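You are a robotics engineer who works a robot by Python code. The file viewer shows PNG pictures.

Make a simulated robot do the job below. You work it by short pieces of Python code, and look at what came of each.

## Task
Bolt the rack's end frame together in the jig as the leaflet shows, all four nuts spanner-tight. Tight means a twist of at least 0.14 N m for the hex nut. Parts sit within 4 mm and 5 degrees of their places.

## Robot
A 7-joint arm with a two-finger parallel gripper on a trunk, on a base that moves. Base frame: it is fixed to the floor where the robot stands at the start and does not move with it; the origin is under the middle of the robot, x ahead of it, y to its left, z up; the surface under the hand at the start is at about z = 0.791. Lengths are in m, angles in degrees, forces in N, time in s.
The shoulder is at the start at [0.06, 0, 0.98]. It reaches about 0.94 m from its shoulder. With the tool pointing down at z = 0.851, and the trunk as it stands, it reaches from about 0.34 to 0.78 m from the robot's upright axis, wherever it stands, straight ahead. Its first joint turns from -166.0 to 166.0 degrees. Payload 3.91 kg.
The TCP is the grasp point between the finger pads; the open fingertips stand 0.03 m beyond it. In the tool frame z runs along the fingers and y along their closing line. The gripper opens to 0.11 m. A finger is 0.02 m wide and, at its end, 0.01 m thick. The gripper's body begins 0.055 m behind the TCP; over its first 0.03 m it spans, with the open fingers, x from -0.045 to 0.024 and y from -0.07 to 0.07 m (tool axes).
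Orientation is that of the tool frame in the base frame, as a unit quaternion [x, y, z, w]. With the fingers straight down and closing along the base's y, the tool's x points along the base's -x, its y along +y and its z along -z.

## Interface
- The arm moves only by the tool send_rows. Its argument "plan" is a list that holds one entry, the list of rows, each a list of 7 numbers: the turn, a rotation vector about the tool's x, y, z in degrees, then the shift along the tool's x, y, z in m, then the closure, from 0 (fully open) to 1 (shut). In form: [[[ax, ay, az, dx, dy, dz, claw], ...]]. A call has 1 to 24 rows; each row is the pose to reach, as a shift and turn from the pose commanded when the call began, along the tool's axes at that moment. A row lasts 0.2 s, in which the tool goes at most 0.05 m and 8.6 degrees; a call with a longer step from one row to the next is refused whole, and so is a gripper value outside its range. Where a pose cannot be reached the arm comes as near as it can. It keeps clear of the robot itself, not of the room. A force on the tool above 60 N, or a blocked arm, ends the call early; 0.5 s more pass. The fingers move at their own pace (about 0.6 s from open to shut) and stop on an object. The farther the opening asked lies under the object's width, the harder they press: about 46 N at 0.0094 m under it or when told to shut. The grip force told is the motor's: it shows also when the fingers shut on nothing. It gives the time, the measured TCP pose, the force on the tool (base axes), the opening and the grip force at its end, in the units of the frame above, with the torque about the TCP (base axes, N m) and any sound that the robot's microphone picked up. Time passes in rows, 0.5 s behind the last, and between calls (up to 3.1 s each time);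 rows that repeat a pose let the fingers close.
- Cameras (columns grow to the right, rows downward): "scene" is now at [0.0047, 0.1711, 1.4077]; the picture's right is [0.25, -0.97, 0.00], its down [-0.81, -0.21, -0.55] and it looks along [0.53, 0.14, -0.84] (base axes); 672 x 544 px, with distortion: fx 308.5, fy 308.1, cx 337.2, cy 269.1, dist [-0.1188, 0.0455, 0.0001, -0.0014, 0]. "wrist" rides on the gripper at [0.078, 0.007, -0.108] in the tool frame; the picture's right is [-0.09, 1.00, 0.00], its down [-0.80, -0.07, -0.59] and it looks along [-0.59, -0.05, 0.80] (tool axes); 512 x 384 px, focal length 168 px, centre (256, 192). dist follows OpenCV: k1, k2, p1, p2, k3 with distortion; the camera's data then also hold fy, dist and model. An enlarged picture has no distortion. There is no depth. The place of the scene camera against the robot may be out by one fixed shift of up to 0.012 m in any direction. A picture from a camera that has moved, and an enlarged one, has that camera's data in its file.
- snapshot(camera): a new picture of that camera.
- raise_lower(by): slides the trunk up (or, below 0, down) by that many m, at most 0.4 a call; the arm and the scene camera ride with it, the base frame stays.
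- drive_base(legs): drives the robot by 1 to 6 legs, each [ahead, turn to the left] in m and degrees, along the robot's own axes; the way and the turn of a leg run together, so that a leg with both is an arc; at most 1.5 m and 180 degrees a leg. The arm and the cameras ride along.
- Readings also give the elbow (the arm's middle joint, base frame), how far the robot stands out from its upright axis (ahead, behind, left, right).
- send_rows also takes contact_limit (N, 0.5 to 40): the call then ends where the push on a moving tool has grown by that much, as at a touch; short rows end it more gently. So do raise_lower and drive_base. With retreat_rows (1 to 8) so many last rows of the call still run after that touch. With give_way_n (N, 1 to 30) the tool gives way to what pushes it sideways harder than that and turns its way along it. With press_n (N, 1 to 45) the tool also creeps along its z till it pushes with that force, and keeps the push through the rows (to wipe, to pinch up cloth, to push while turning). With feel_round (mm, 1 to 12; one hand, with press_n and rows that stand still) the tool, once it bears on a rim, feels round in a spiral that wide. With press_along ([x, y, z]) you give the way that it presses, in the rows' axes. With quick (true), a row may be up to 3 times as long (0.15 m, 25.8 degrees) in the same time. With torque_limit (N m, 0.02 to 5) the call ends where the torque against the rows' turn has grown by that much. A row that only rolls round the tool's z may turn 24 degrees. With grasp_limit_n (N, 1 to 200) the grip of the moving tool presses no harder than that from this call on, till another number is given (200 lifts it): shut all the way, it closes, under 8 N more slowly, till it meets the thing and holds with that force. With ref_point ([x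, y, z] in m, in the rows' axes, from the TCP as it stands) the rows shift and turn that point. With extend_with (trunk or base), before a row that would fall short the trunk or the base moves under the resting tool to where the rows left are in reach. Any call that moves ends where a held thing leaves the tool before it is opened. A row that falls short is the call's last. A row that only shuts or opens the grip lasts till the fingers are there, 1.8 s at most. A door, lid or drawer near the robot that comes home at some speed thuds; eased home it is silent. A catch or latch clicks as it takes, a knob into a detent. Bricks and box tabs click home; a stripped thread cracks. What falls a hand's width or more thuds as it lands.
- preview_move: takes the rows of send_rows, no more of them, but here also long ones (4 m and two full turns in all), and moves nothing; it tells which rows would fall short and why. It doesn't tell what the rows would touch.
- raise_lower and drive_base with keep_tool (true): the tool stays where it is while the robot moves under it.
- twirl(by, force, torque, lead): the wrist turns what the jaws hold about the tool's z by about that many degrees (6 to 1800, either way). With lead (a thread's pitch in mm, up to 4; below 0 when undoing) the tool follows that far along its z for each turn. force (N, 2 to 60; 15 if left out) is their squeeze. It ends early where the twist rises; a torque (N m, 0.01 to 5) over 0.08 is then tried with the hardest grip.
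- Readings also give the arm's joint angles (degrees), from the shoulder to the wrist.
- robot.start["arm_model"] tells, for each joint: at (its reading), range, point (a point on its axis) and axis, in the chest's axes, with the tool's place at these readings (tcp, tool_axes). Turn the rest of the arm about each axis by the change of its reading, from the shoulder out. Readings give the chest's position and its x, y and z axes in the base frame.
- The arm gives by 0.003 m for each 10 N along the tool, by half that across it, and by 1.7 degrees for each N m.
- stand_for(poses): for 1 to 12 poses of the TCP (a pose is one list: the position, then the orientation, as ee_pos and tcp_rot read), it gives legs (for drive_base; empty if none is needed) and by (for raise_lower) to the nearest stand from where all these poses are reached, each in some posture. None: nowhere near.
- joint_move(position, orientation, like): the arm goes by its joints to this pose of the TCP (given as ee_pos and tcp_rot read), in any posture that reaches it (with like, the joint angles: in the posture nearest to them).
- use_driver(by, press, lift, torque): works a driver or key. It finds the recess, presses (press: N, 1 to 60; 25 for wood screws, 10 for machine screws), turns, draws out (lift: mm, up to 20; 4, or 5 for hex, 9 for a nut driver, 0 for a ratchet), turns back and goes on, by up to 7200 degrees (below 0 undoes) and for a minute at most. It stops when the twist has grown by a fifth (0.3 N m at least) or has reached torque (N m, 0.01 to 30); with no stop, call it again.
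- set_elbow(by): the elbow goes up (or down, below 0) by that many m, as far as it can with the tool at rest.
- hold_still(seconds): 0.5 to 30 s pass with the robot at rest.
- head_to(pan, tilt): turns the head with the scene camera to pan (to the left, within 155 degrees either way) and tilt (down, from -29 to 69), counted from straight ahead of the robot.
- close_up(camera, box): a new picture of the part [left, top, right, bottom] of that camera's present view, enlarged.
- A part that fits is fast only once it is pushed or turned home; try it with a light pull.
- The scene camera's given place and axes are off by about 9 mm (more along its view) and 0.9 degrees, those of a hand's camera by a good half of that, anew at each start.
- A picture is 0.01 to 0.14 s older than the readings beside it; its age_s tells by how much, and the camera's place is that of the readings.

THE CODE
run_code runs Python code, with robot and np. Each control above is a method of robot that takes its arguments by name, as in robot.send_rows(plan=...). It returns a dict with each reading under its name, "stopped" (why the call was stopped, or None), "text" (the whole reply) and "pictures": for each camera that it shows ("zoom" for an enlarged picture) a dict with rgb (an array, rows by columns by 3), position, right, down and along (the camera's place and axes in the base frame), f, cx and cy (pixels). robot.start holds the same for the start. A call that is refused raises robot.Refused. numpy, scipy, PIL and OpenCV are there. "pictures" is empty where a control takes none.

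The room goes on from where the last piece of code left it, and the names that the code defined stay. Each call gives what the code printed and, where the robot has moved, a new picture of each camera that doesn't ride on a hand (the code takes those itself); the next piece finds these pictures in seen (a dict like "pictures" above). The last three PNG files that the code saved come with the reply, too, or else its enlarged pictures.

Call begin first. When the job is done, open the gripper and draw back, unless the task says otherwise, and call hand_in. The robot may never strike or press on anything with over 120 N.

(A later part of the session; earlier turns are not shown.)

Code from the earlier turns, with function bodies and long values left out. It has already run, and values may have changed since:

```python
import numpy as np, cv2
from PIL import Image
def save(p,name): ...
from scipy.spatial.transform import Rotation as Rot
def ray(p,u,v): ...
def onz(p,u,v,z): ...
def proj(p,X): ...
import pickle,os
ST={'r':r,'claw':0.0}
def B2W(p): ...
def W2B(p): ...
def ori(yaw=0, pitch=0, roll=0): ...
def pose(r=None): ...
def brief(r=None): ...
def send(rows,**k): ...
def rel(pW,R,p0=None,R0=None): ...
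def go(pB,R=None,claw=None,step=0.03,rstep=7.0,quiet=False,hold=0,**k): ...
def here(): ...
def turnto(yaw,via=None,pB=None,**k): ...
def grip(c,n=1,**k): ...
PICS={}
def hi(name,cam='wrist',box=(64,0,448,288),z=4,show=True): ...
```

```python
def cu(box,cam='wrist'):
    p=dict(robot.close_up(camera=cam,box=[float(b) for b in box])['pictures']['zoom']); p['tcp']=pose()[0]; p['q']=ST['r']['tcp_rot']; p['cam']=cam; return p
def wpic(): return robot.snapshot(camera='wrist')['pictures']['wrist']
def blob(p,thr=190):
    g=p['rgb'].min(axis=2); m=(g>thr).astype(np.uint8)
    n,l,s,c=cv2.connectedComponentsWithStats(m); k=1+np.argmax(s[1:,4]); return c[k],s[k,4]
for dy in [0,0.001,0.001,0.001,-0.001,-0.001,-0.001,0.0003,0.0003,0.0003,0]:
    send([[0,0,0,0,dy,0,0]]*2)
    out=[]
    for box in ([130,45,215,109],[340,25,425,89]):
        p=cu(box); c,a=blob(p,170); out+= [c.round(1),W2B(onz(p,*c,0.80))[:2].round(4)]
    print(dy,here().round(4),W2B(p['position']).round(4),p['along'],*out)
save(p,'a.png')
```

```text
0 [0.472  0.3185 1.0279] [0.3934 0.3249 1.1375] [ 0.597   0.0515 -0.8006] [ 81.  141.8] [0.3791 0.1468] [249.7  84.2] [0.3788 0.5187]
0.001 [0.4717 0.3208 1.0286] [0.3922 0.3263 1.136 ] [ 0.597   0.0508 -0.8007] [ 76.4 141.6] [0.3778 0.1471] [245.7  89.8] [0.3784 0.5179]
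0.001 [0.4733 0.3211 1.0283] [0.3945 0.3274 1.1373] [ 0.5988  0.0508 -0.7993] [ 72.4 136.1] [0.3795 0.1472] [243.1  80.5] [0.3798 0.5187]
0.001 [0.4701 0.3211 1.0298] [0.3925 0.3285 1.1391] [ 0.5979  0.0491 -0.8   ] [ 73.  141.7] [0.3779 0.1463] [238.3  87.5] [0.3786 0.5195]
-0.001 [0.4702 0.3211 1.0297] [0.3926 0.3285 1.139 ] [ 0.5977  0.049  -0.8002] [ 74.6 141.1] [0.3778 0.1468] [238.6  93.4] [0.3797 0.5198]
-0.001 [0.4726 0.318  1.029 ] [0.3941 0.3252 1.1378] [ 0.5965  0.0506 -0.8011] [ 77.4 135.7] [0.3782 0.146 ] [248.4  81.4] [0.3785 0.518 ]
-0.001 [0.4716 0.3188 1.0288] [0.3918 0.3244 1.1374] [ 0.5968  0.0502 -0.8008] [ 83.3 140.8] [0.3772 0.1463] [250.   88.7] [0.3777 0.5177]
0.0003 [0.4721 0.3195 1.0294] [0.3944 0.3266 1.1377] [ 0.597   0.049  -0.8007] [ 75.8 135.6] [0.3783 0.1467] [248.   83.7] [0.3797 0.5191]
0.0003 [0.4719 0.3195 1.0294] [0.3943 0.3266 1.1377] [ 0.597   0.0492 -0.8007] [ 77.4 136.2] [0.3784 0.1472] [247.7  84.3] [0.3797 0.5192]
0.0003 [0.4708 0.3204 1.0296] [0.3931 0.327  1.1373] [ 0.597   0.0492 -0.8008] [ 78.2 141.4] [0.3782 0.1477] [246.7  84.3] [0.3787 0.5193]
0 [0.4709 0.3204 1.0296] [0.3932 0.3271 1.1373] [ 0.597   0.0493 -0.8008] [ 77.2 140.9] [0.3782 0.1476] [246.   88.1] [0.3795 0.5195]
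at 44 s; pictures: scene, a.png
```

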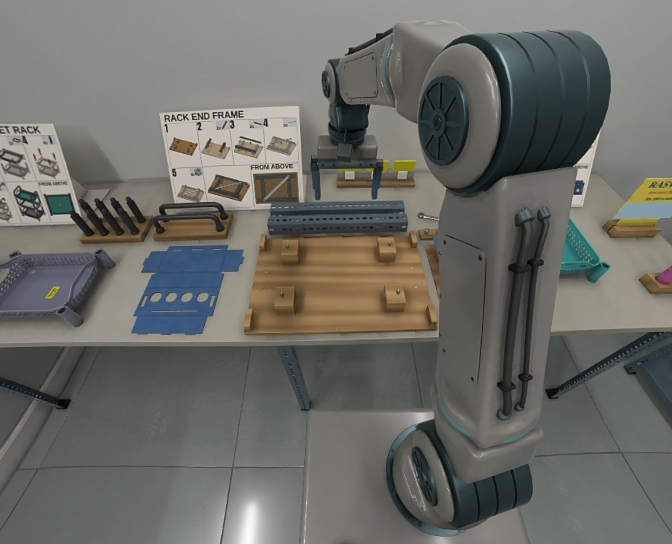

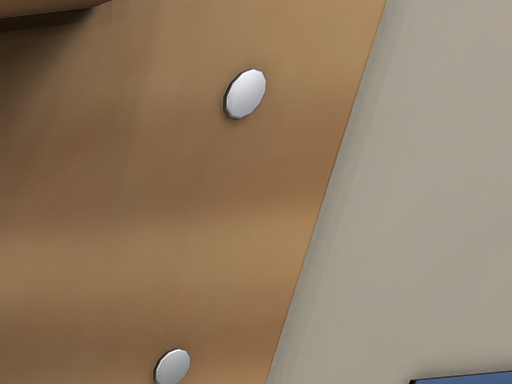

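```python
DISC={'d0':[0.378,0.147,0.80],'d1':[0.379,0.519,0.80],'d2':[0.456,0.147,0.80],'d3':[0.456,0.519,0.80]}
p=PICS['j1']
for k,uv in dict(d0=(588,292),d1=(1515,194),d2=(647,445),d3=(1468,370)).items():
    DISC[k]=W2B(onz(p,*uv,0.80)); print(k,DISC[k].round(4))
def boxat(uv,z=6,cam='wrist'):
    W,H=(512,384) if cam=='wrist' else (672,544)
    w,h=W/z,H/z
    l=min(max(uv[0]-w/2,0),W-w); t=min(max(uv[1]-h/2,0),H-h)
    return [l,t,l+w,t+h]
def finddisc(p,uv):
    hsv=cv2.cvtColor(p['rgb'],cv2.COLOR_RGB2HSV)
    rgb=p['rgb'].astype(float)
    m=((rgb[...,2]/(rgb[...,0]+1)>0.85)&(hsv[...,2]>90)).astype(np.uint8)
    m=cv2.morphologyEx(m,cv2.MORPH_OPEN,np.ones((3,3)))
    n,l,s,c=cv2.connectedComponentsWithStats(m)
    best=None
    for k in range(1,n):
        if s[k,4]<150 or s[k,4]>9000: continue
        cs,_=cv2.findContours((l==k).astype(np.uint8),cv2.RETR_EXTERNAL,cv2.CHAIN_APPROX_NONE)
        e=cv2.fitEllipse(cs[0]); ar=np.pi*e[1][0]*e[1][1]/4
        if abs(ar/s[k,4]-1)>0.12: continue
        d=np.linalg.norm(np.array(e[0])-uv)
        if d<70 and (best is None or d<best[0]): best=(d,np.array(e[0]),e)
    return best
OBS=[];CROPS=[]
def obsdiscs():
    w=wpic(); vid=len(set(o['v'] for o in OBS))
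    for k,X in DISC.items():
        if (B2W(X)-w['position'])@w['along']<0.03: continue
        uv=proj(w,B2W(X))
        if not(12<uv[0]<500 and 12<uv[1]<260): continue
        p=cu(boxat(uv)); b=finddisc(p,proj(p,B2W(X)))
        if b is None: continue
        OBS.append(dict(v=vid,k=k,uv=b[1],p={kk:vv for kk,vv in p.items() if kk!='rgb'}))
        im=p['rgb'].copy(); cv2.ellipse(im,b[2],(255,0,0),1); c=b[1].astype(int)
        CROPS.append(np.pad(im,((60,60),(60,60),(0,0)))[c[1]:c[1]+120,c[0]:c[0]+120])
        print('  ',k,W2B(onz(p,*b[1],0.80)).round(4))
views=[([0.44,0.33,1.03],0,0,0),([0.42,0.20,0.95],0,0,0),([0.42,0.46,0.95],0,0,0),([0.42,0.46,0.95],0,-25,0),([0.44,0.33,0.98],0,-25,0),([0.42,0.20,0.95],0,-25,0),
([0.42,0.20,0.95],-80,0,0),([0.42,0.20,0.95],0,0,0),([0.42,0.20,0.95],80,0,0),([0.42,0.46,0.95],90,0,0),([0.42,0.46,0.95],170,0,0),([0.42,0.33,1.0],170,0,0),([0.42,0.20,0.95],150,0,0)]
for pB,yaw,pit,rol in views:
    r=go(pB,ori(yaw,pit,rol),hold=2)
    if r['stopped']: break
    obsdiscs()
def sheet(cr,n=8):
    cr=list(cr)+[np.zeros_like(cr[0])]*((-len(cr))%n)
    return np.vstack([np.hstack(cr[i:i+n]) for i in range(0,len(cr),n)])
Image.fromarray(sheet(CROPS)).save('a.png')
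```

```text
d0 [0.3783 0.1471 0.8   ]
d1 [0.3802 0.5194 0.8   ]
d2 [0.4368 0.147  0.8   ]
d3 [0.4393 0.5192 0.8   ]
t45 B [0.4403 0.3285 1.0276] yaw 0.17 z [-0.002 -0.002 -1.   ] F [ 0.  -0.3 -0.2] T [-0.01  0.    0.01] w 0.1099 g 0.0 j [-15.4, 17.8, 3.9, 94.3, -1.4, 68.1, 17.5] 
   d0 [0.3779 0.1483 0.8   ]
   d1 [0.3796 0.5206 0.8   ]
   d2 [0.4366 0.1482 0.8   ]
   d3 [0.4383 0.5202 0.8   ]
t46 B [0.4199 0.2006 0.9518] yaw 0.17 z [-0.002  0.    -1.   ] F [-0.4  1.1 -0.4] T [-0.01  0.01  0.  ] w 0.1099 g 0.1 j [-3.6, 16.6, -0.3, 109.8, 0.1, 53.8, 1.2] 
   d0 [0.377  0.1464 0.8   ]
   d1 [0.3787 0.5156 0.8   ]
   d2 [0.4352 0.1462 0.8   ]
   d3 [0.4368 0.5149 0.8   ]
t49 B [0.4238 0.4588 0.9484] yaw 0.17 z [-0.002 -0.002 -1.   ] F [-0.1 -0.3 -0.4] T [ 0.01  0.03 -0.02] w 0.1099 g 0.1 j [-28.1, 27.2, 6.3, 93.8, -3.4, 59.3, 33.4] 
   d0 [0.3786 0.1522 0.8   ]
   d1 [0.3797 0.5215 0.8   ]
   d2 [0.4368 0.1523 0.8   ]
   d3 [0.4378 0.5212 0.8   ]
t50 B [0.4188 0.4601 0.9505] yaw -0.60 z [ 0.427  0.001 -0.904] F [-0.2 -0.5 -0.3] T [ 0.04 -0.01 -0.03] w 0.1099 g 0.1 j [-42.0, 18.4, -3.6, 110.9, -25.8, 32.7, 56.8] 
   d1 [0.3785 0.5212 0.8   ]
   d2 [0.4349 0.1529 0.8   ]
   d3 [0.4364 0.5209 0.8   ]
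t52 B [0.4383 0.3301 0.9792] yaw 0.32 z [ 0.425  0.    -0.905] F [-0.2 -1.1  0.7] T [ 0.01 -0.01 -0.03] w 0.1099 g 0.1 j [-25.5, 10.3, -3.3, 117.0, -16.2, 29.9, 32.5] 
   d0 [0.3777 0.1485 0.8   ]
   d2 [0.4356 0.1485 0.8   ]
   d3 [0.4371 0.5159 0.8   ]
t53 B [0.4209 0.2047 0.9513] yaw -0.26 z [ 0.419 -0.005 -0.908] F [0.3 0.5 0.8] T [ 0.02 -0.01 -0.01] w 0.1099 g 0.1 j [-8.2, 7.3, -4.1, 126.4, -1.8, 21.7, 4.0] 
   d0 [0.3766 0.146  0.8   ]
   d2 [0.4346 0.1458 0.8   ]
t56 B [0.4197 0.1959 0.9506] yaw -80.00 z [-0.003 -0.    -1.   ] F [ 0.6  0.5 -0.1] T [-0.02 -0.05  0.03] w 0.1099 g 0.0 j [-16.6, 17.3, -16.2, 109.7, 5.8, 54.1, 75.6] 
   d0 [0.3744 0.1515 0.8   ]
   d2 [0.4325 0.1513 0.8   ]
t59 B [0.4204 0.1989 0.9501] yaw 0.17 z [ 0.002  0.002 -1.   ] F [0.1 0.6 0.7] T [ 0.01 -0.02  0.01] w 0.1099 g 0.0 j [-5.1, 16.8, -2.3, 109.8, 1.0, 53.4, 0.2] 
   d0 [0.3768 0.1455 0.8   ]
   d2 [0.435  0.1453 0.8   ]
   d3 [0.4367 0.5138 0.8   ]
t62 B [0.4188 0.2008 0.95  ] yaw 79.98 z [-0.001  0.002 -1.   ] F [ 0.7 -0.3 -0.5] T [ 0.01 -0.02  0.  ] w 0.1099 g 0.0 j [6.2, 16.9, 11.3, 109.9, -4.0, 53.6, -74.9] 
   d0 [0.3827 0.1465 0.8   ]
   d2 [0.4413 0.1462 0.8   ]
t64 B [0.4189 0.46   0.949 ] yaw 89.96 z [-0.002 -0.001 -1.   ] F [ 0.1 -0.1 -0.3] T [0.03 0.02 0.03] w 0.1099 g 0.1 j [-19.1, 27.9, 19.2, 94.4, -10.4, 59.5, -50.5] 
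   d1 [0.3852 0.5243 0.8   ]
   d3 [0.4432 0.524  0.8   ]
t67 B [0.4222 0.4614 0.952 ] yaw 169.96 z [ 0.001 -0.004 -1.   ] F [-0.7  0.5 -0.6] T [ 0.03  0.04 -0.02] w 0.1099 g 0.0 j [-7.8, 30.9, 35.3, 93.7, -19.9, 61.8, -123.1] 
   d0 [0.3818 0.1607 0.8   ]
   d1 [0.3834 0.5298 0.8   ]
   d3 [0.4416 0.5297 0.8   ]
t69 B [0.4193 0.3297 0.9968] yaw 170.19 z [ 0.004  0.001 -1.   ] F [ 0.1 -0.6  0.8] T [-0.01  0.    0.01] w 0.1099 g 0.1 j [10.3, 19.4, 36.8, 101.9, -13.0, 62.7, -141.4] 
   d0 [0.3823 0.1571 0.8   ]
   d1 [0.3837 0.5282 0.8   ]
   d2 [0.4409 0.1568 0.8   ]
   d3 [0.4422 0.5281 0.8   ]
t70 B [0.4185 0.1987 0.9499] yaw 149.91 z [-0.002  0.005 -1.   ] F [0.3 0.8 0.8] T [-0.02 -0.02  0.  ] w 0.1099 g 0.1 j [21.3, 18.4, 29.1, 110.0, -10.5, 54.3, -139.3] 
   d0 [0.383  0.1528 0.8   ]
   d2 [0.4411 0.1525 0.8   ]
   d3 [0.4431 0.521  0.8   ]
at 70 s; pictures: scene, a.png
```

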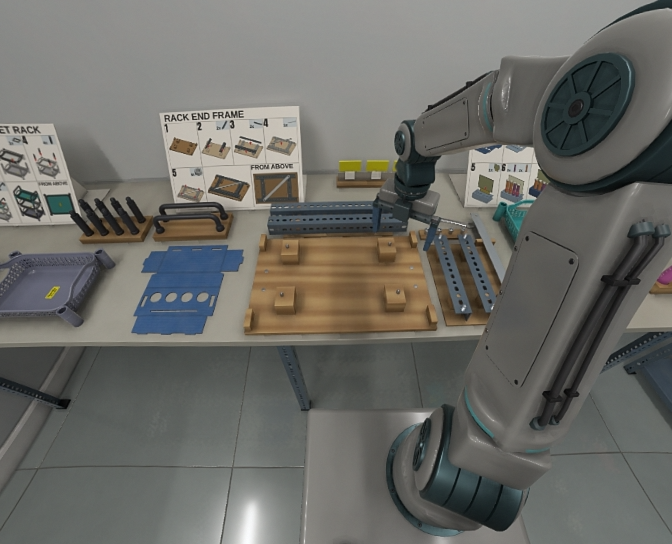

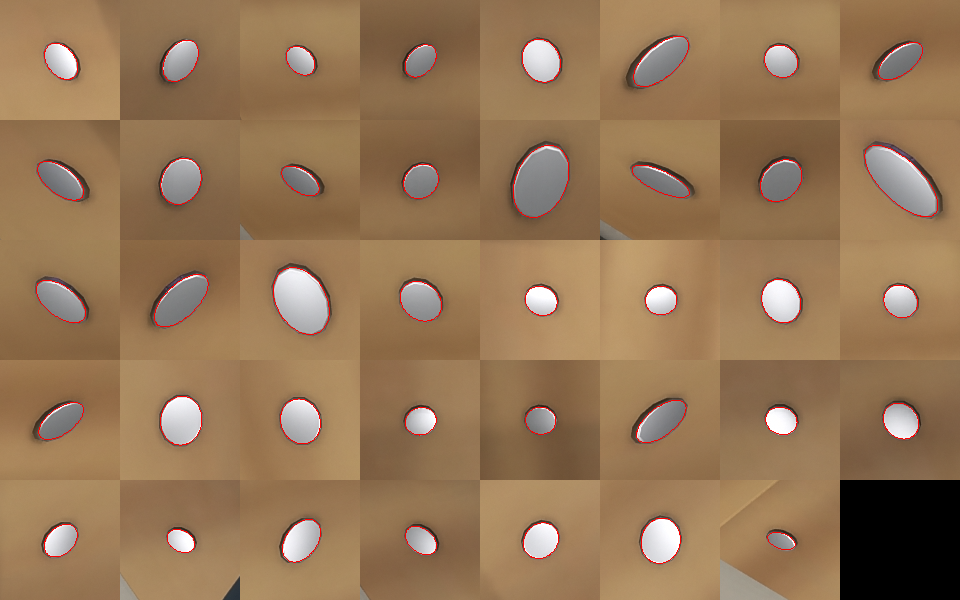

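```python
from scipy.optimize import least_squares
def camR(p):
    M=np.array([p['right'],p['down'],p['along']]).T
    return Rot.from_matrix(M)
def corr(p,c,e=np.zeros(6)):
    q=dict(p); R=camR(p)
    q['position']=np.array(p['position'])+R.apply(c[:3])+e[:3]
    M=(Rot.from_rotvec(e[3:])*R*Rot.from_rotvec(c[3:6])).as_matrix()
    q['right'],q['down'],q['along']=M[:,0],M[:,1],M[:,2]
    return q
keys=list(DISC); nv=max(o['v'] for o in OBS)+1
def res(x,fs=False):
    c=x[:6]; P=x[7:19].reshape(4,3); E=x[19:].reshape(nv,6); out=[]
    for o in OBS:
        q=corr(o['p'],c,E[o['v']]); q['f']=q['f']*(1+x[6])
        out+=list((proj(q,B2W(P[keys.index(o['k'])]))-o['uv'])/1.0)
    out+=list((E/np.array([.0005]*3+[.001]*3)).ravel())
    out+=list(c/np.array([.005]*3+[.01]*3))+[x[6]/(0.02 if fs else 1e-5)]
    return np.array(out)
x0=np.r_[np.zeros(7),np.array([DISC[k] for k in keys]).ravel(),np.zeros(6*nv)]
for fs in (True,False):
    s=least_squares(res,x0,args=(fs,),x_scale=0.001)
    cov=np.linalg.inv(s.jac.T@s.jac); sd=np.sqrt(np.diag(cov))
    print('cost',s.cost,'rms px',np.sqrt(np.mean(s.fun[:2*len(OBS)]**2)))
    print('c mm',(s.x[:3]*1000).round(2),(sd[:3]*1000).round(2),'deg',np.degrees(s.x[3:6]).round(3),np.degrees(sd[3:6]).round(3),'f',s.x[6],sd[6])
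    print(s.x[7:19].reshape(4,3).round(4),sd[7:19].reshape(4,3).round(4))
    E=s.x[19:].reshape(nv,6); print('E rms',E.std(0))
CAL=s.x[:6].copy()
# nominal camera pose in the tool frame
T=[];Q=[]
for o in OBS:
    R=Rot.from_quat(o['p']['q']); T.append(R.inv().apply(o['p']['position']-o['p']['tcp'])); Q.append((R.inv()*camR(o['p'])).as_quat())
T=np.array(T); print(T.mean(0),T.std(0)); QR=Rot.from_quat(Q); print(QR.mean().as_matrix(),np.degrees((QR.mean().inv()*QR).as_rotvec().std(0)))
```

```text
cost 11.019558631850344 rms px 0.24431409896933245
c mm [ 4.58 -0.29 -2.74] [0.33 1.16 1.1 ] deg [-0.18  -0.066  0.16 ] [0.157 0.065 0.075] f 0.003524091973773741 0.0038638664903356476
[[0.3777 0.1487 0.7942]
 [0.3804 0.5281 0.7944]
 [0.4377 0.1482 0.794 ]
 [0.4403 0.5275 0.7943]] [[0.0003 0.0003 0.0012]
 [0.0004 0.0004 0.0012]
 [0.0003 0.0003 0.0012]
 [0.0004 0.0004 0.0011]]
E rms [0.00023248 0.00030917 0.00026299 0.00045908 0.00022121 0.00031011]
cost 11.434569192934823 rms px 0.24128420894513936
c mm [ 4.58  0.33 -2.04] [0.33 0.94 0.79] deg [-0.114 -0.058  0.147] [0.14  0.064 0.074] f 2.3589125458562575e-08 9.999967551631846e-06
[[0.3778 0.1487 0.7948]
 [0.3804 0.528  0.7949]
 [0.4377 0.1483 0.7946]
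 [0.4403 0.5276 0.7948]] [[0.0003 0.0003 0.001 ]
 [0.0004 0.0004 0.001 ]
 [0.0003 0.0003 0.001 ]
 [0.0004 0.0004 0.001 ]]
E rms [0.00025192 0.00030412 0.0002903  0.00044585 0.0002351  0.00032675]
[ 0.07769005  0.0069218  -0.10859981] [0.00091627 0.00084139 0.00089271]
[[-8.82328042e-02 -8.01097691e-01 -5.91994478e-01]
 [ 9.96099879e-01 -7.09292546e-02 -5.24792456e-02]
 [ 5.12754762e-05 -5.94316019e-01  8.04231601e-01]] [0.05391167 0.08841251 0.08047209]
at 70 s; pictures: none, as the robot has not moved
```

```python
DW=[B2W(x) for x in s.x[7:19].reshape(4,3)]
TH=np.radians(9.31)
DISC={k:W2B(x) for k,x in zip(keys,DW)}; print(DISC)
TN=np.array([0.0778,0.0069,-0.1084]); QN=QR.mean()
LOGT=[]
def campose(p=None):
    p=p or wpic(); R=camR(p)*QN.inv(); return np.array(p['position'])-R.apply(TN),R
_pose0=pose
def C(p):
    if p.get('cal') or p.get('cam')=='scene': return p
    q=corr(p,CAL); q['cal']=True; q['tp'],q['tR']=campose(p); return q
def projN(p,X):
    X=X-p['position']; a=X@p['along']
    return p['cx']+p['f']*(X@p['right'])/a, p['cy']+p['f']*(X@p['down'])/a
def ortho(p,z,v0,v1,u0,u1,res=0.0004,grid=0.02,lab=True):
    # picture: up = +v (away), left = +u
    p=C(p)
    vs=np.arange(v1,v0,-res); us=np.arange(u1,u0,-res)
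    U,V=np.meshgrid(us,vs); c,s_=np.cos(TH),np.sin(TH)
    X=np.stack([c*V-s_*U,s_*V+c*U,np.full_like(U,z)],-1)
    mx,my=projN(p,X)
    im=cv2.remap(p['rgb'],mx.astype(np.float32),my.astype(np.float32),cv2.INTER_CUBIC)
    if grid:
        for v in np.arange(np.ceil(v0/grid)*grid,v1,grid):
            y=int(round((v1-v)/res)); cv2.line(im,(0,y),(8,y),(255,255,0),1); cv2.putText(im,'%.0f'%(v*1000),(9,y+4),0,0.35,(255,255,0),1)
            for u in np.arange(np.ceil(u0/grid)*grid,u1,grid):
                x=int(round((u1-u)/res)); cv2.drawMarker(im,(x,y),(255,255,0),cv2.MARKER_CROSS,3)
        for u in np.arange(np.ceil(u0/grid)*grid,u1,grid):
            x=int(round((u1-u)/res)); cv2.line(im,(x,0),(x,8),(255,255,0),1); cv2.putText(im,'%.0f'%(u*1000),(x-10,20),0,0.35,(255,255,0),1)
    return im
def sv(im,n): Image.fromarray(im).save(n+'.png')
def tri(*a):
    A=np.zeros((3,3)); b=np.zeros(3); rs=[]
    for p,uv in a:
        p=C(PICS[p] if isinstance(p,str) else p); o,d=ray(p,*uv); M=np.eye(3)-np.outer(d,d); A+=M; b+=M@o; rs.append((o,M))
    X=np.linalg.solve(A,b); return W2B(X).round(4),[round(float(np.linalg.norm(M@(X-o)))*1000,2) for o,M in rs]
def at(p,uv,z):
    p=C(PICS[p] if isinstance(p,str) else p); return W2B(onz(p,*uv,z)).round(4)
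go([0.42,0.12,0.97],ori(70),hold=0)
go([0.42,0.02,0.97],ori(0),hold=2)
hi('t1',box=(128,0,384,192),z=4)
go([0.60,0.04,0.95],ori(0),hold=2)
hi('t2',box=(128,0,384,192),z=4)
```

```text
{'d0': array([0.37676482, 0.15131099, 0.7947992 ]), 'd1': array([0.37683865, 0.53059843, 0.7949294 ]), 'd2': array([0.43666662, 0.15123467, 0.79458753]), 'd3': array([0.43666698, 0.53056081, 0.79475203])}
t73 B [0.4203 0.1221 0.9723] yaw 69.82 z [ 0.001 -0.002 -1.   ] F [ 0.1 -0.  -0.5] T [0. 0. 0.] w 0.1099 g 0.0 j [17.3, 16.4, 12.6, 106.8, -4.3, 57.2, -74.4] 
t76 B [0.4201 0.0194 0.9698] yaw 0.09 z [ 0.002  0.002 -1.   ] F [ 0.2 -0.6  0.6] T [ 0.    0.   -0.02] w 0.1099 g 0.0 j [17.1, 19.7, -2.5, 101.8, 1.0, 58.6, -21.7] 
t78 B [0.6003 0.0397 0.951 ] yaw 0.21 z [ 0.  0. -1.] F [ 0.5 -0.7  1.2] T [-0.01 -0.02  0.01] w 0.1099 g 0.0 j [11.2, 46.6, -1.2, 59.1, 0.9, 74.5, -14.0]
at 78 s; pictures: scene, t1.png, t2.png
```

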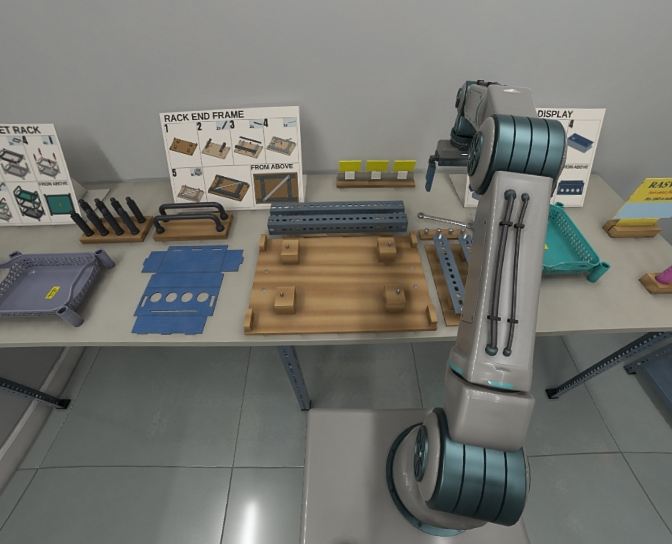

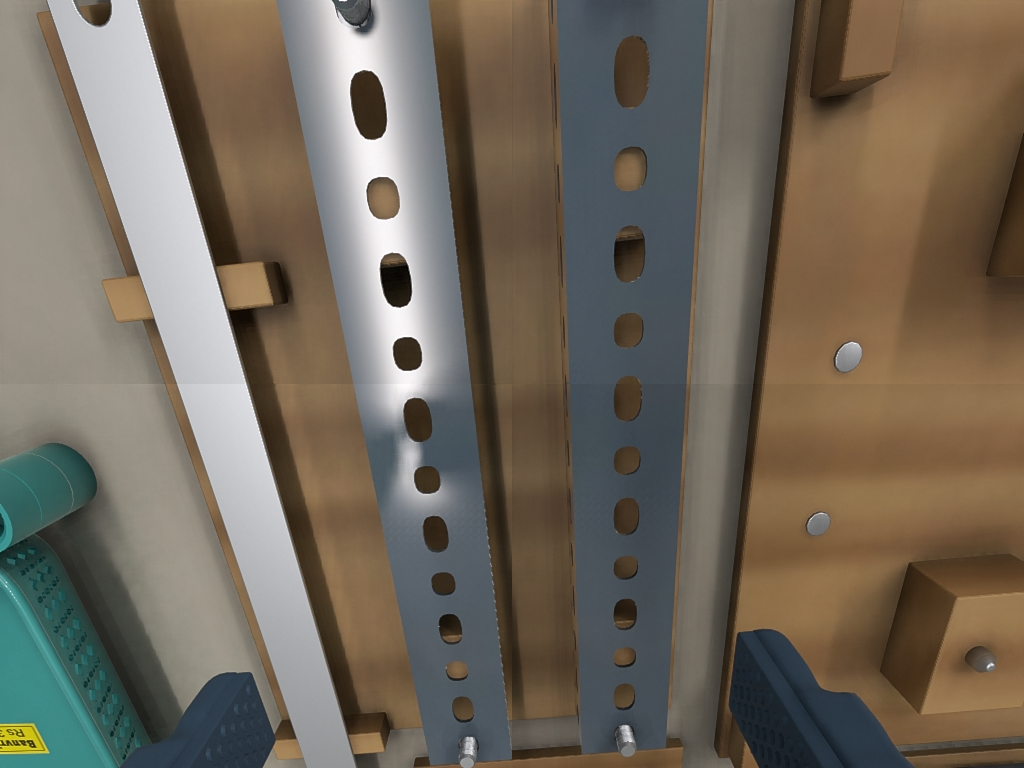

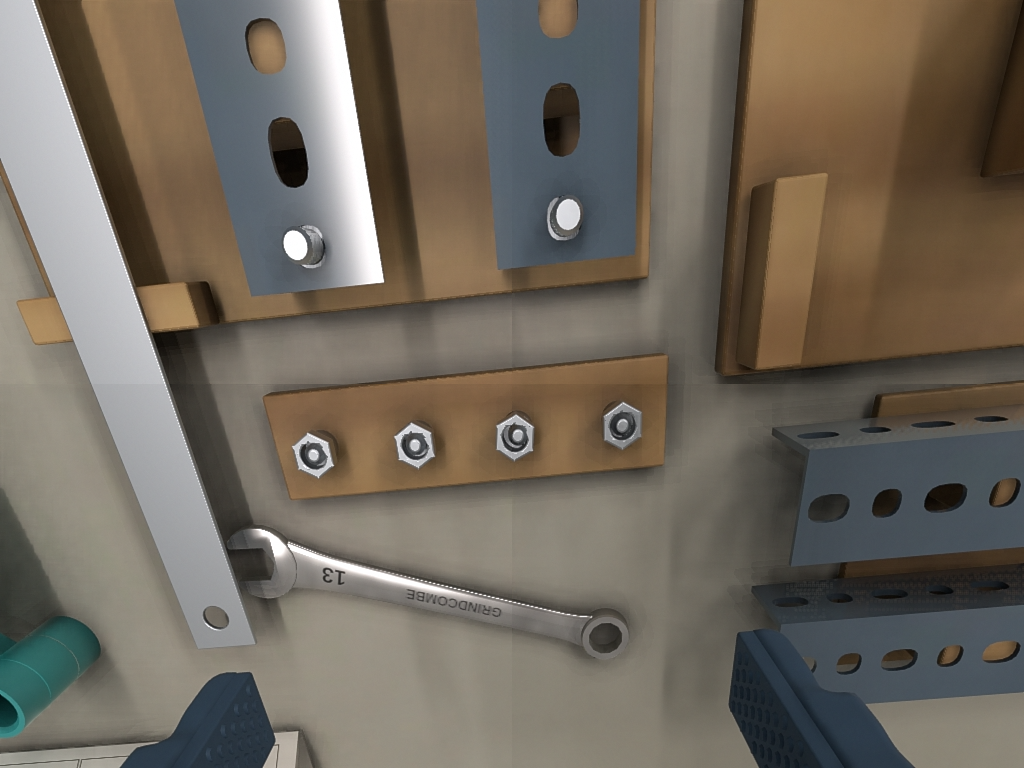

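```python
a=cu(boxat((128+600/4,630/4),8)); b=cu(boxat((128+270/4,560/4),8)); c=cu(boxat((128+560/4,430/4),8)); d=cu(boxat((128+565/4,215/4),8))
sv(np.vstack([np.hstack([a['rgb'],b['rgb']]),np.hstack([c['rgb'],d['rgb']])]),'a')
go([0.60,0.22,0.96],ori(0),hold=2)
hi('l1',box=(128,0,384,192),z=4)
go([0.60,0.46,0.96],ori(0),hold=2)
hi('l2',box=(128,0,384,192),z=4)
```

```text
t80 B [0.6023 0.2229 0.9589] yaw -0.36 z [-0.    -0.002 -1.   ] F [ 0.3 -0.7  0.6] T [-0.02 -0.01 -0.02] w 0.1099 g 0.0 j [-4.8, 43.1, -0.4, 64.0, 0.2, 72.9, 3.2] 
t82 B [0.5977 0.4594 0.9621] yaw 0.21 z [-0.002 -0.004 -1.   ] F [-0.7 -0.3  0.3] T [0.   0.   0.01] w 0.1099 g 0.2 j [-24.7, 54.8, 0.7, 41.6, -0.7, 83.8, 23.4]
at 82 s; pictures: scene, a.png, l1.png, l2.png
```

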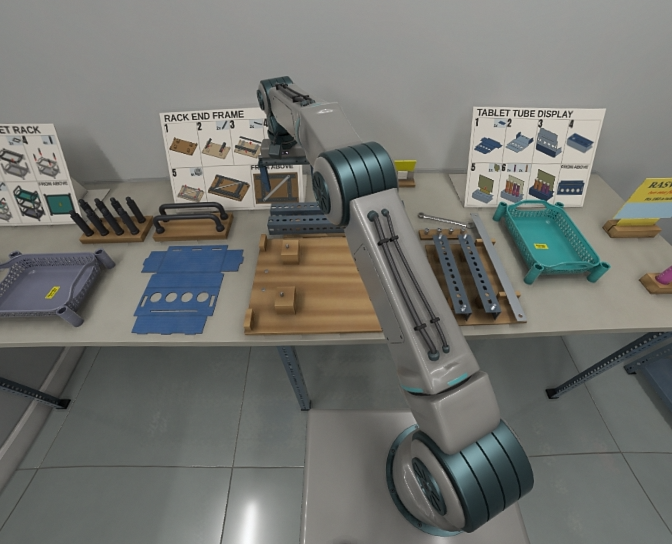

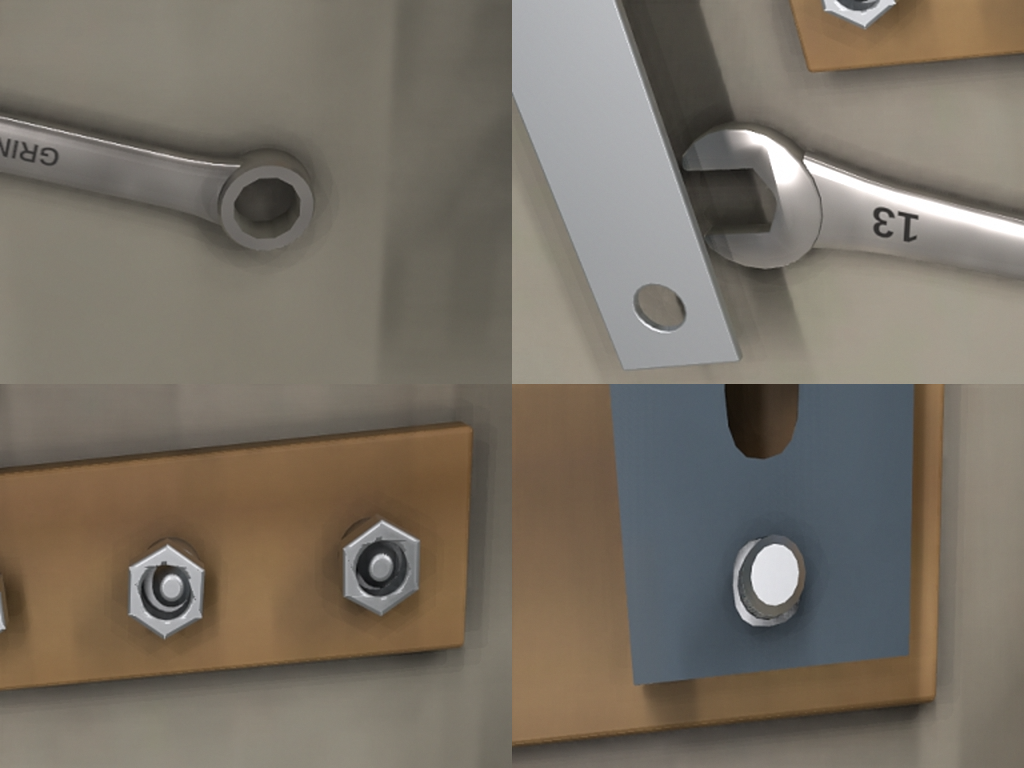

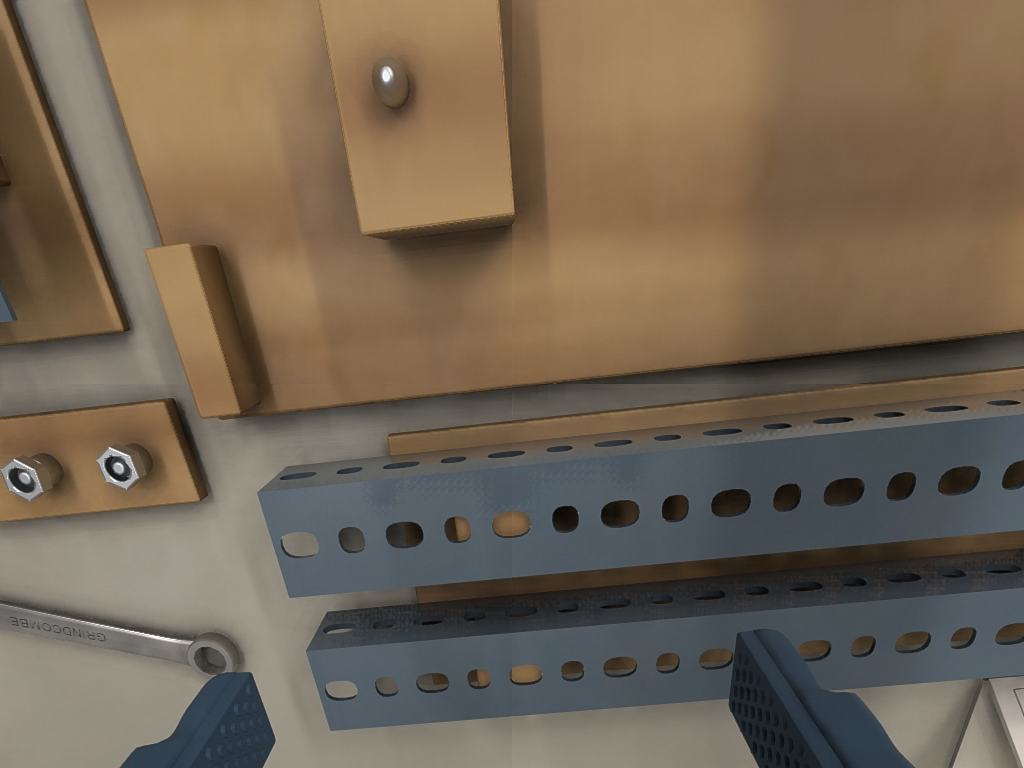

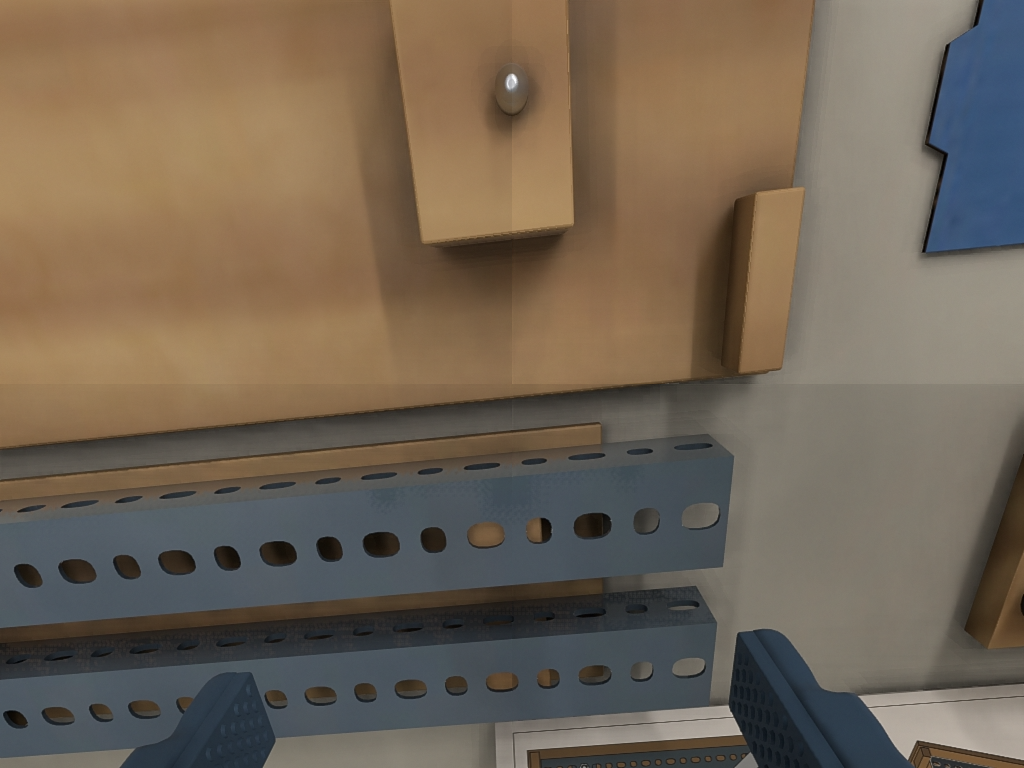

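```python
print('A hole1 far',tri(('t1',(624,696)),('t2',(561,120))))
print('B hole1 far',tri(('t1',(462,708)),('t2',(288,152))))
print('A stud top',tri(('t1',(628,747)),('t2',(568,214))))
print('B stud top',tri(('t1',(467,759)),('t2',(295,244))))
print('nut1',tri(('t2',(622,425)),('l1',(118,467))))
print('nut2',tri(('t2',(515,437)),('l1',(19,478))))
print('long near end hole',tri(('t2',(828,508)),('l1',(300,544))))
print('long near corner',tri(('t2',(808,448)),('l1',(259,492))),tri(('t2',(791,565)),('l1',(289,597))))
print('long near bottom corner',tri(('t2',(772,428)),('l1',(288,467))))
print('blockFR corners',tri(('l1',(362,233)),('j1',(756,616))),tri(('l1',(514,215)),('j1',(839,609))))
print('blockFL corners',tri(('l2',(422,243)),('j1',(1281,575))),tri(('l2',(573,225)),('j1',(1371,568))))
print('pinFR tip',tri(('l1',(386,72)),('j1',(765,564))))
print('pinFL tip',tri(('l2',(511,80)),('j1',(1358,518))))
print('stop R top corners',tri(('l1',(147,250)),('t2',(777,179))),tri(('l1',(202,417)),('t2',(756,367))))
print('ring',tri(('t2',(605,638)),('l1',(209,659))))
print('brace block',tri(('t1',(380,751)),('t2',(197,326))))
print('tray corner',tri(('t2',(648,276)),('l1',(124,330))))
```

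```text
A hole1 far (array([0.4938, 0.0667, 0.8283]), [0.08, 0.08])
B hole1 far (array([ 0.4936, -0.0038,  0.8282]), [0.3, 0.3])
A stud top (array([0.5128, 0.0671, 0.8398]), [0.01, 0.01])
B stud top (array([ 0.5126, -0.0038,  0.8404]), [0.1, 0.1])
nut1 (array([0.567 , 0.0854, 0.8086]), [1.43, 1.43])
nut2 (array([0.567 , 0.0488, 0.8105]), [1.54, 1.54])
long near end hole (array([0.5942, 0.1509, 0.8304]), [1.54, 1.54])
long near corner (array([0.5755, 0.1416, 0.8292]), [1.18, 1.18]) (array([0.6127, 0.1415, 0.8309]), [1.34, 1.34])
long near bottom corner (array([0.5757, 0.1417, 0.7928]), [1.37, 1.37])
blockFR corners (array([0.5098, 0.1931, 0.834 ]), [0.16, 0.16]) (array([0.5098, 0.2348, 0.8339]), [0.39, 0.39])
blockFL corners (array([0.5108, 0.4467, 0.8335]), [0.35, 0.35]) (array([0.5107, 0.4885, 0.8335]), [0.09, 0.09])
pinFR tip (array([0.4819, 0.208 , 0.8418]), [0.93, 0.93])
pinFL tip (array([0.4832, 0.4735, 0.8434]), [0.49, 0.49])
stop R top corners (array([0.5082, 0.126 , 0.8178]), [1.27, 1.27]) (array([0.5528, 0.1258, 0.8178]), [1.25, 1.25])
ring (array([0.6533, 0.0809, 0.7921]), [1.66, 1.66])
brace block (array([ 0.5284, -0.0505,  0.8054]), [0.93, 0.93])
tray corner (array([0.5271, 0.0962, 0.7887]), [1.31, 1.31])
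at 82 s; pictures: none, as the robot has not moved
```

```python
def toolray(p,uv):
    p=C(PICS[p] if isinstance(p,str) else p); o,d=ray(p,*uv)
    return p['tR'].inv().apply(o-p['tp']),p['tR'].inv().apply(d)
def ontool(p,uv,ax,val):
    o,d=toolray(p,uv); return (o+d*(val-o[ax])/d[ax]).round(4)
for uv,y in [((738,633),.055),((731,697),.055),((252,673),-.055),((274,738),-.055)]:
    print(ontool('t2',uv,1,y))
for n in ('t1','t2','l1','l2','j1'):
    p=C(PICS[n]); print(n,((p['tp']-p['tcp'])*1000).round(1))
sv(np.hstack([ortho(PICS['t1'],0.8283,0.26,0.54,-0.10,0.11),ortho(PICS['t2'],0.8283,0.26,0.54,-0.10,0.11)]),'a')
sv(np.vstack([ortho(PICS['l1'],0.8295,0.55,0.70,0.12,0.56,res=0.00045),ortho(PICS['l2'],0.8295,0.55,0.70,0.12,0.56,res=0.00045)]),'b')
```

```text
[0.0105 0.055  0.0249]
[-0.0054  0.055   0.0245]
[ 0.0094 -0.055   0.0274]
[-0.0083 -0.055   0.0266]
t1 [-0.   0.3  0.2]
t2 [1.2 0.6 0.2]
l1 [-1.7 -1.3 -0.2]
l2 [ 0.4  0.9 -2.1]
j1 [-0.6 -0.8  0.6]
at 82 s; pictures: a.png, b.png
```

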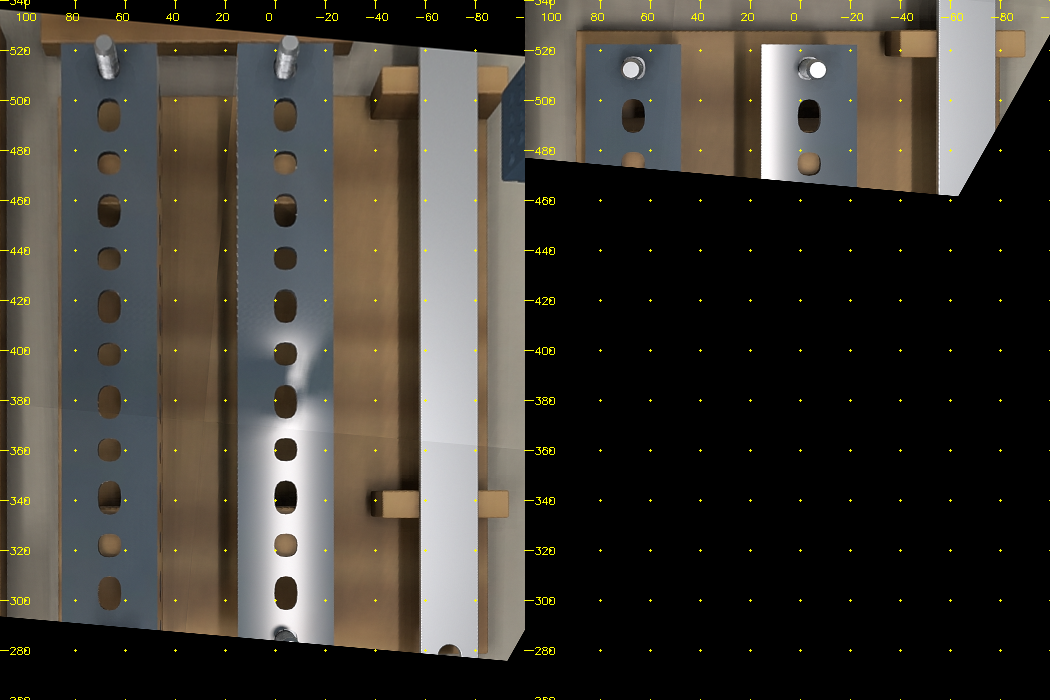

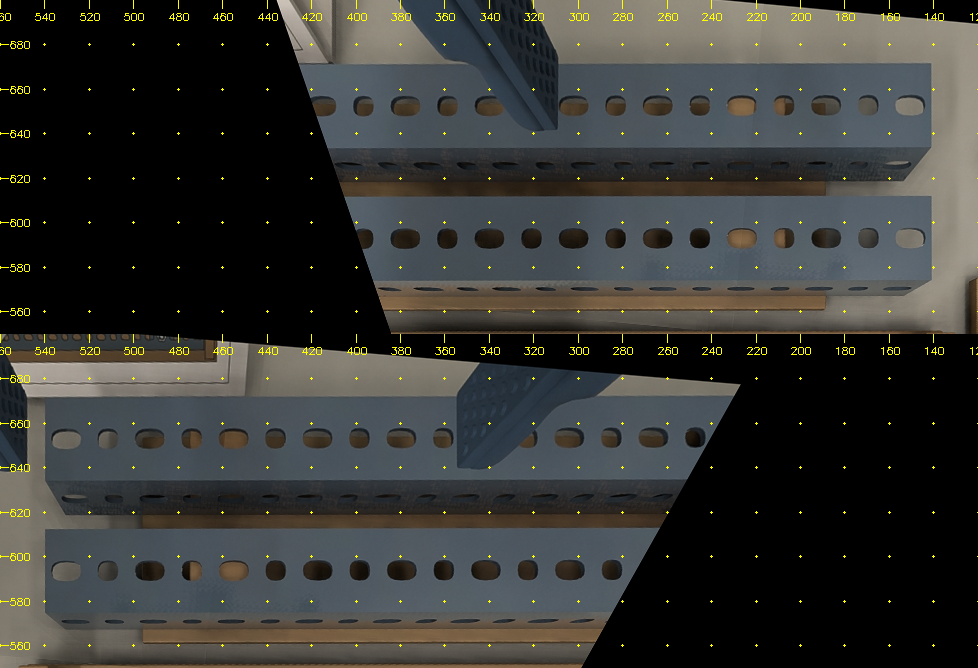

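```python
def est():
    p,R=campose(); p2,R2=pose()
    return W2B((p+p2)/2),Rot.concatenate([R,R2]).mean()
def yawof(R):
    x=W2B(R.apply([-1,0,0])); return np.degrees(np.arctan2(x[1],x[0]))
def nudge(dB=(0,0,0),dyaw=0,n=1,hold=2,rotB=None,quiet=False,**k):
    p0,R0=pose()
    rv=np.array([0,0,dyaw],float) if rotB is None else np.array(rotB,float)
    a=R0.inv().apply(B2W(rv)); d=R0.inv().apply(B2W(dB))
    n=max(n,int(np.ceil(np.linalg.norm(d)/0.03)),int(np.ceil(np.linalg.norm(a)/7)))
    rows=[[*(a*i/n),*(d*i/n),ST['claw']] for i in range(1,n+1)]
    r=send(rows+[rows[-1]]*hold,**k)
    if not quiet or r['stopped']: brief()
    return r
def cw(w): return 1-w/0.11
go([0.45,0.25,0.96],ori(0),claw=cw(0.056),quiet=True)
go([0.3986,0.0666,0.95],ori(0),quiet=True)
go([0.3986,0.0666,0.872],ori(0),step=0.015,hold=2)
p=hi('g',box=(128,0,384,192),z=4); e=est(); print(e[0],yawof(e[1]))
sv(ortho(p,0.8283,0.30,0.46,0.0,0.13,res=0.00025,grid=0.01),'a')
```

```text
t88 B [0.3987 0.0657 0.8736] yaw -0.25 z [-0.    -0.002 -1.   ] F [0.6 1.  0.3] T [ 0.    0.   -0.02] w 0.0558 g 0.1 j [9.4, 23.5, -6.1, 115.0, 3.5, 41.7, -19.1] 
[0.39870807 0.06560071 0.87294311] -0.14085543726605992
at 88 s; pictures: scene, g.png, a.png
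```

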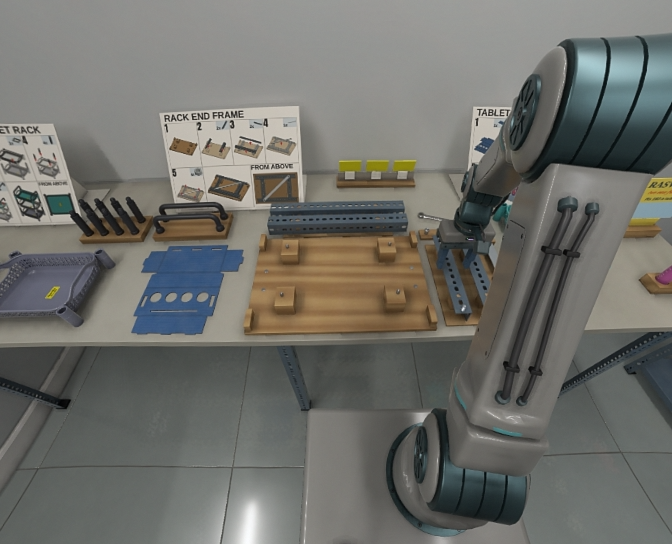

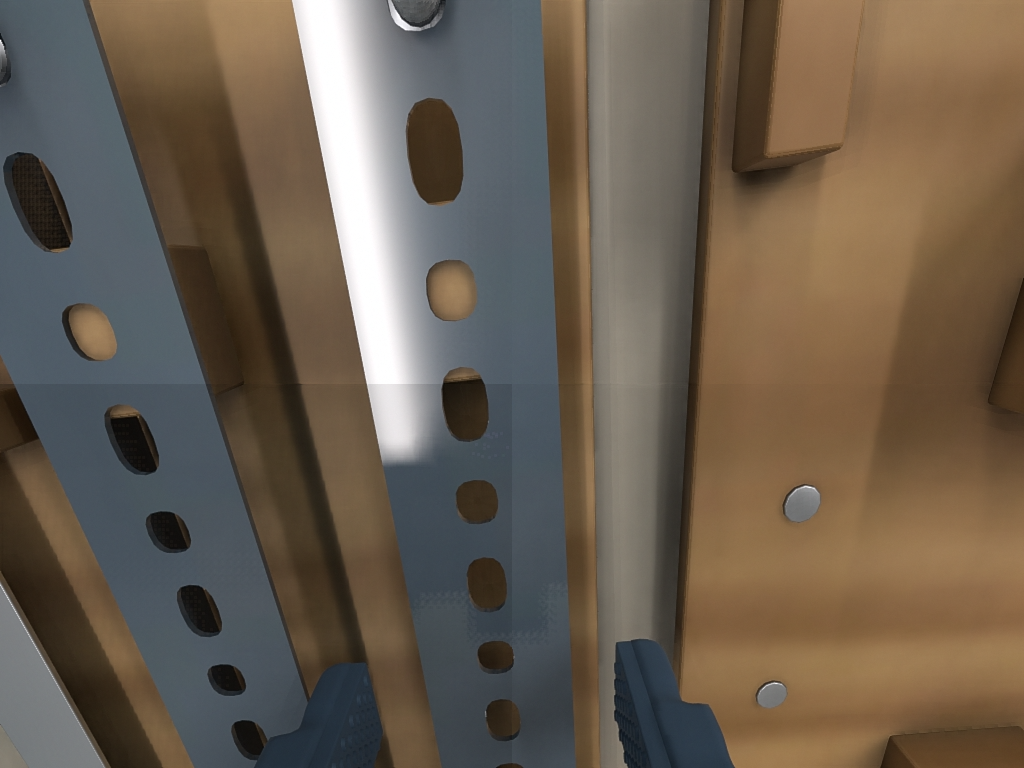

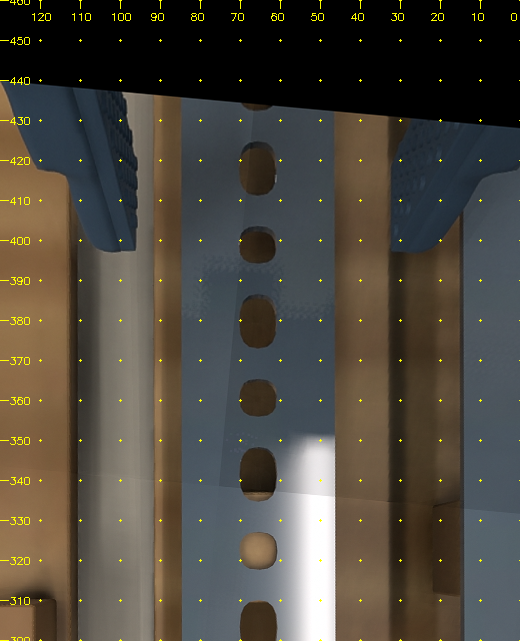

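```python
r=nudge([0,0,-0.035],n=4,contact_limit=5)
if not r['stopped']:
    grip(cw(0.042)); grip(1.0,n=3)
    p=hi('g0',box=(128,0,384,192),z=4,show=False)
    nudge([0,0,0.02],n=4)
    p=hi('g',box=(128,0,384,192),z=4)
    print(ST['r']['text'])
```

```text
t90 B [0.3975 0.0666 0.8382] yaw -0.25 z [-0.    -0.002 -1.   ] F [0.1 0.2 0.6] T [-0.04 -0.01  0.01] w 0.0558 g 0.2 j [9.9, 27.2, -5.6, 116.4, 4.1, 36.6, -19.6] 
t90 B [0.3975 0.0667 0.8381] yaw -0.25 z [-0.    -0.002 -1.   ] F [ 0.1 -0.8  0. ] T [ 0.01 -0.   -0.02] w 0.0417 g 0.0 j [9.9, 27.2, -5.6, 116.4, 4.1, 36.6, -19.6] 
t91 B [0.3976 0.0667 0.8381] yaw -0.13 z [-0.    -0.002 -1.   ] F [-1.3  0.2  0.5] T [-0.01  0.03 -0.02] w 0.0378 g 45.8 j [9.8, 27.2, -5.6, 116.4, 4.1, 36.6, -19.5] 
t92 B [0.399  0.0649 0.8593] yaw -0.13 z [ 0.  0. -1.] F [ 0.5  0.1 -3.7] T [ 0.05 -0.01 -0.02] w 0.0378 g 45.7 j [9.6, 24.8, -5.8, 115.6, 3.7, 39.8, -19.2] 
time_s: 92.5
ee_pos: [0.3832, 0.1286, 0.8593]
tcp_rot: [-0.08, 0.997, 0.0, 0.0]
ft_force: [0.5, 0.2, -3.7]
mean force: [-0.48, -0.01, -3.18]
ft_torque: [0.05, 0.0, -0.02]
gripper_width: 0.0378
grip_force: 45.7
joint angles: [9.6, 24.8, -5.8, 115.6, 3.7, 39.8, -19.2]
elbow: [0.1324, 0.1709, 1.3076]
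joints allow a turn about the tool's z of: [240.0, -210.0]
trunk travel left (down, up): [-0.425, 0.185]
robot x, y, heading: [-0.1178, 0.1731, 7.6]
stands out: [0.548, 0.256, 0.258, 0.258]
chest position: [-0.1196, 0.1741, 0.9794]
chest axes: [[0.991, 0.1341, -0.0003], [-0.1341, 0.991, 0.0], [0.0003, 0.0, 1.0]]
head pan, tilt: [0.0, 50.0]
at 93 s; pictures: scene, g.png
```

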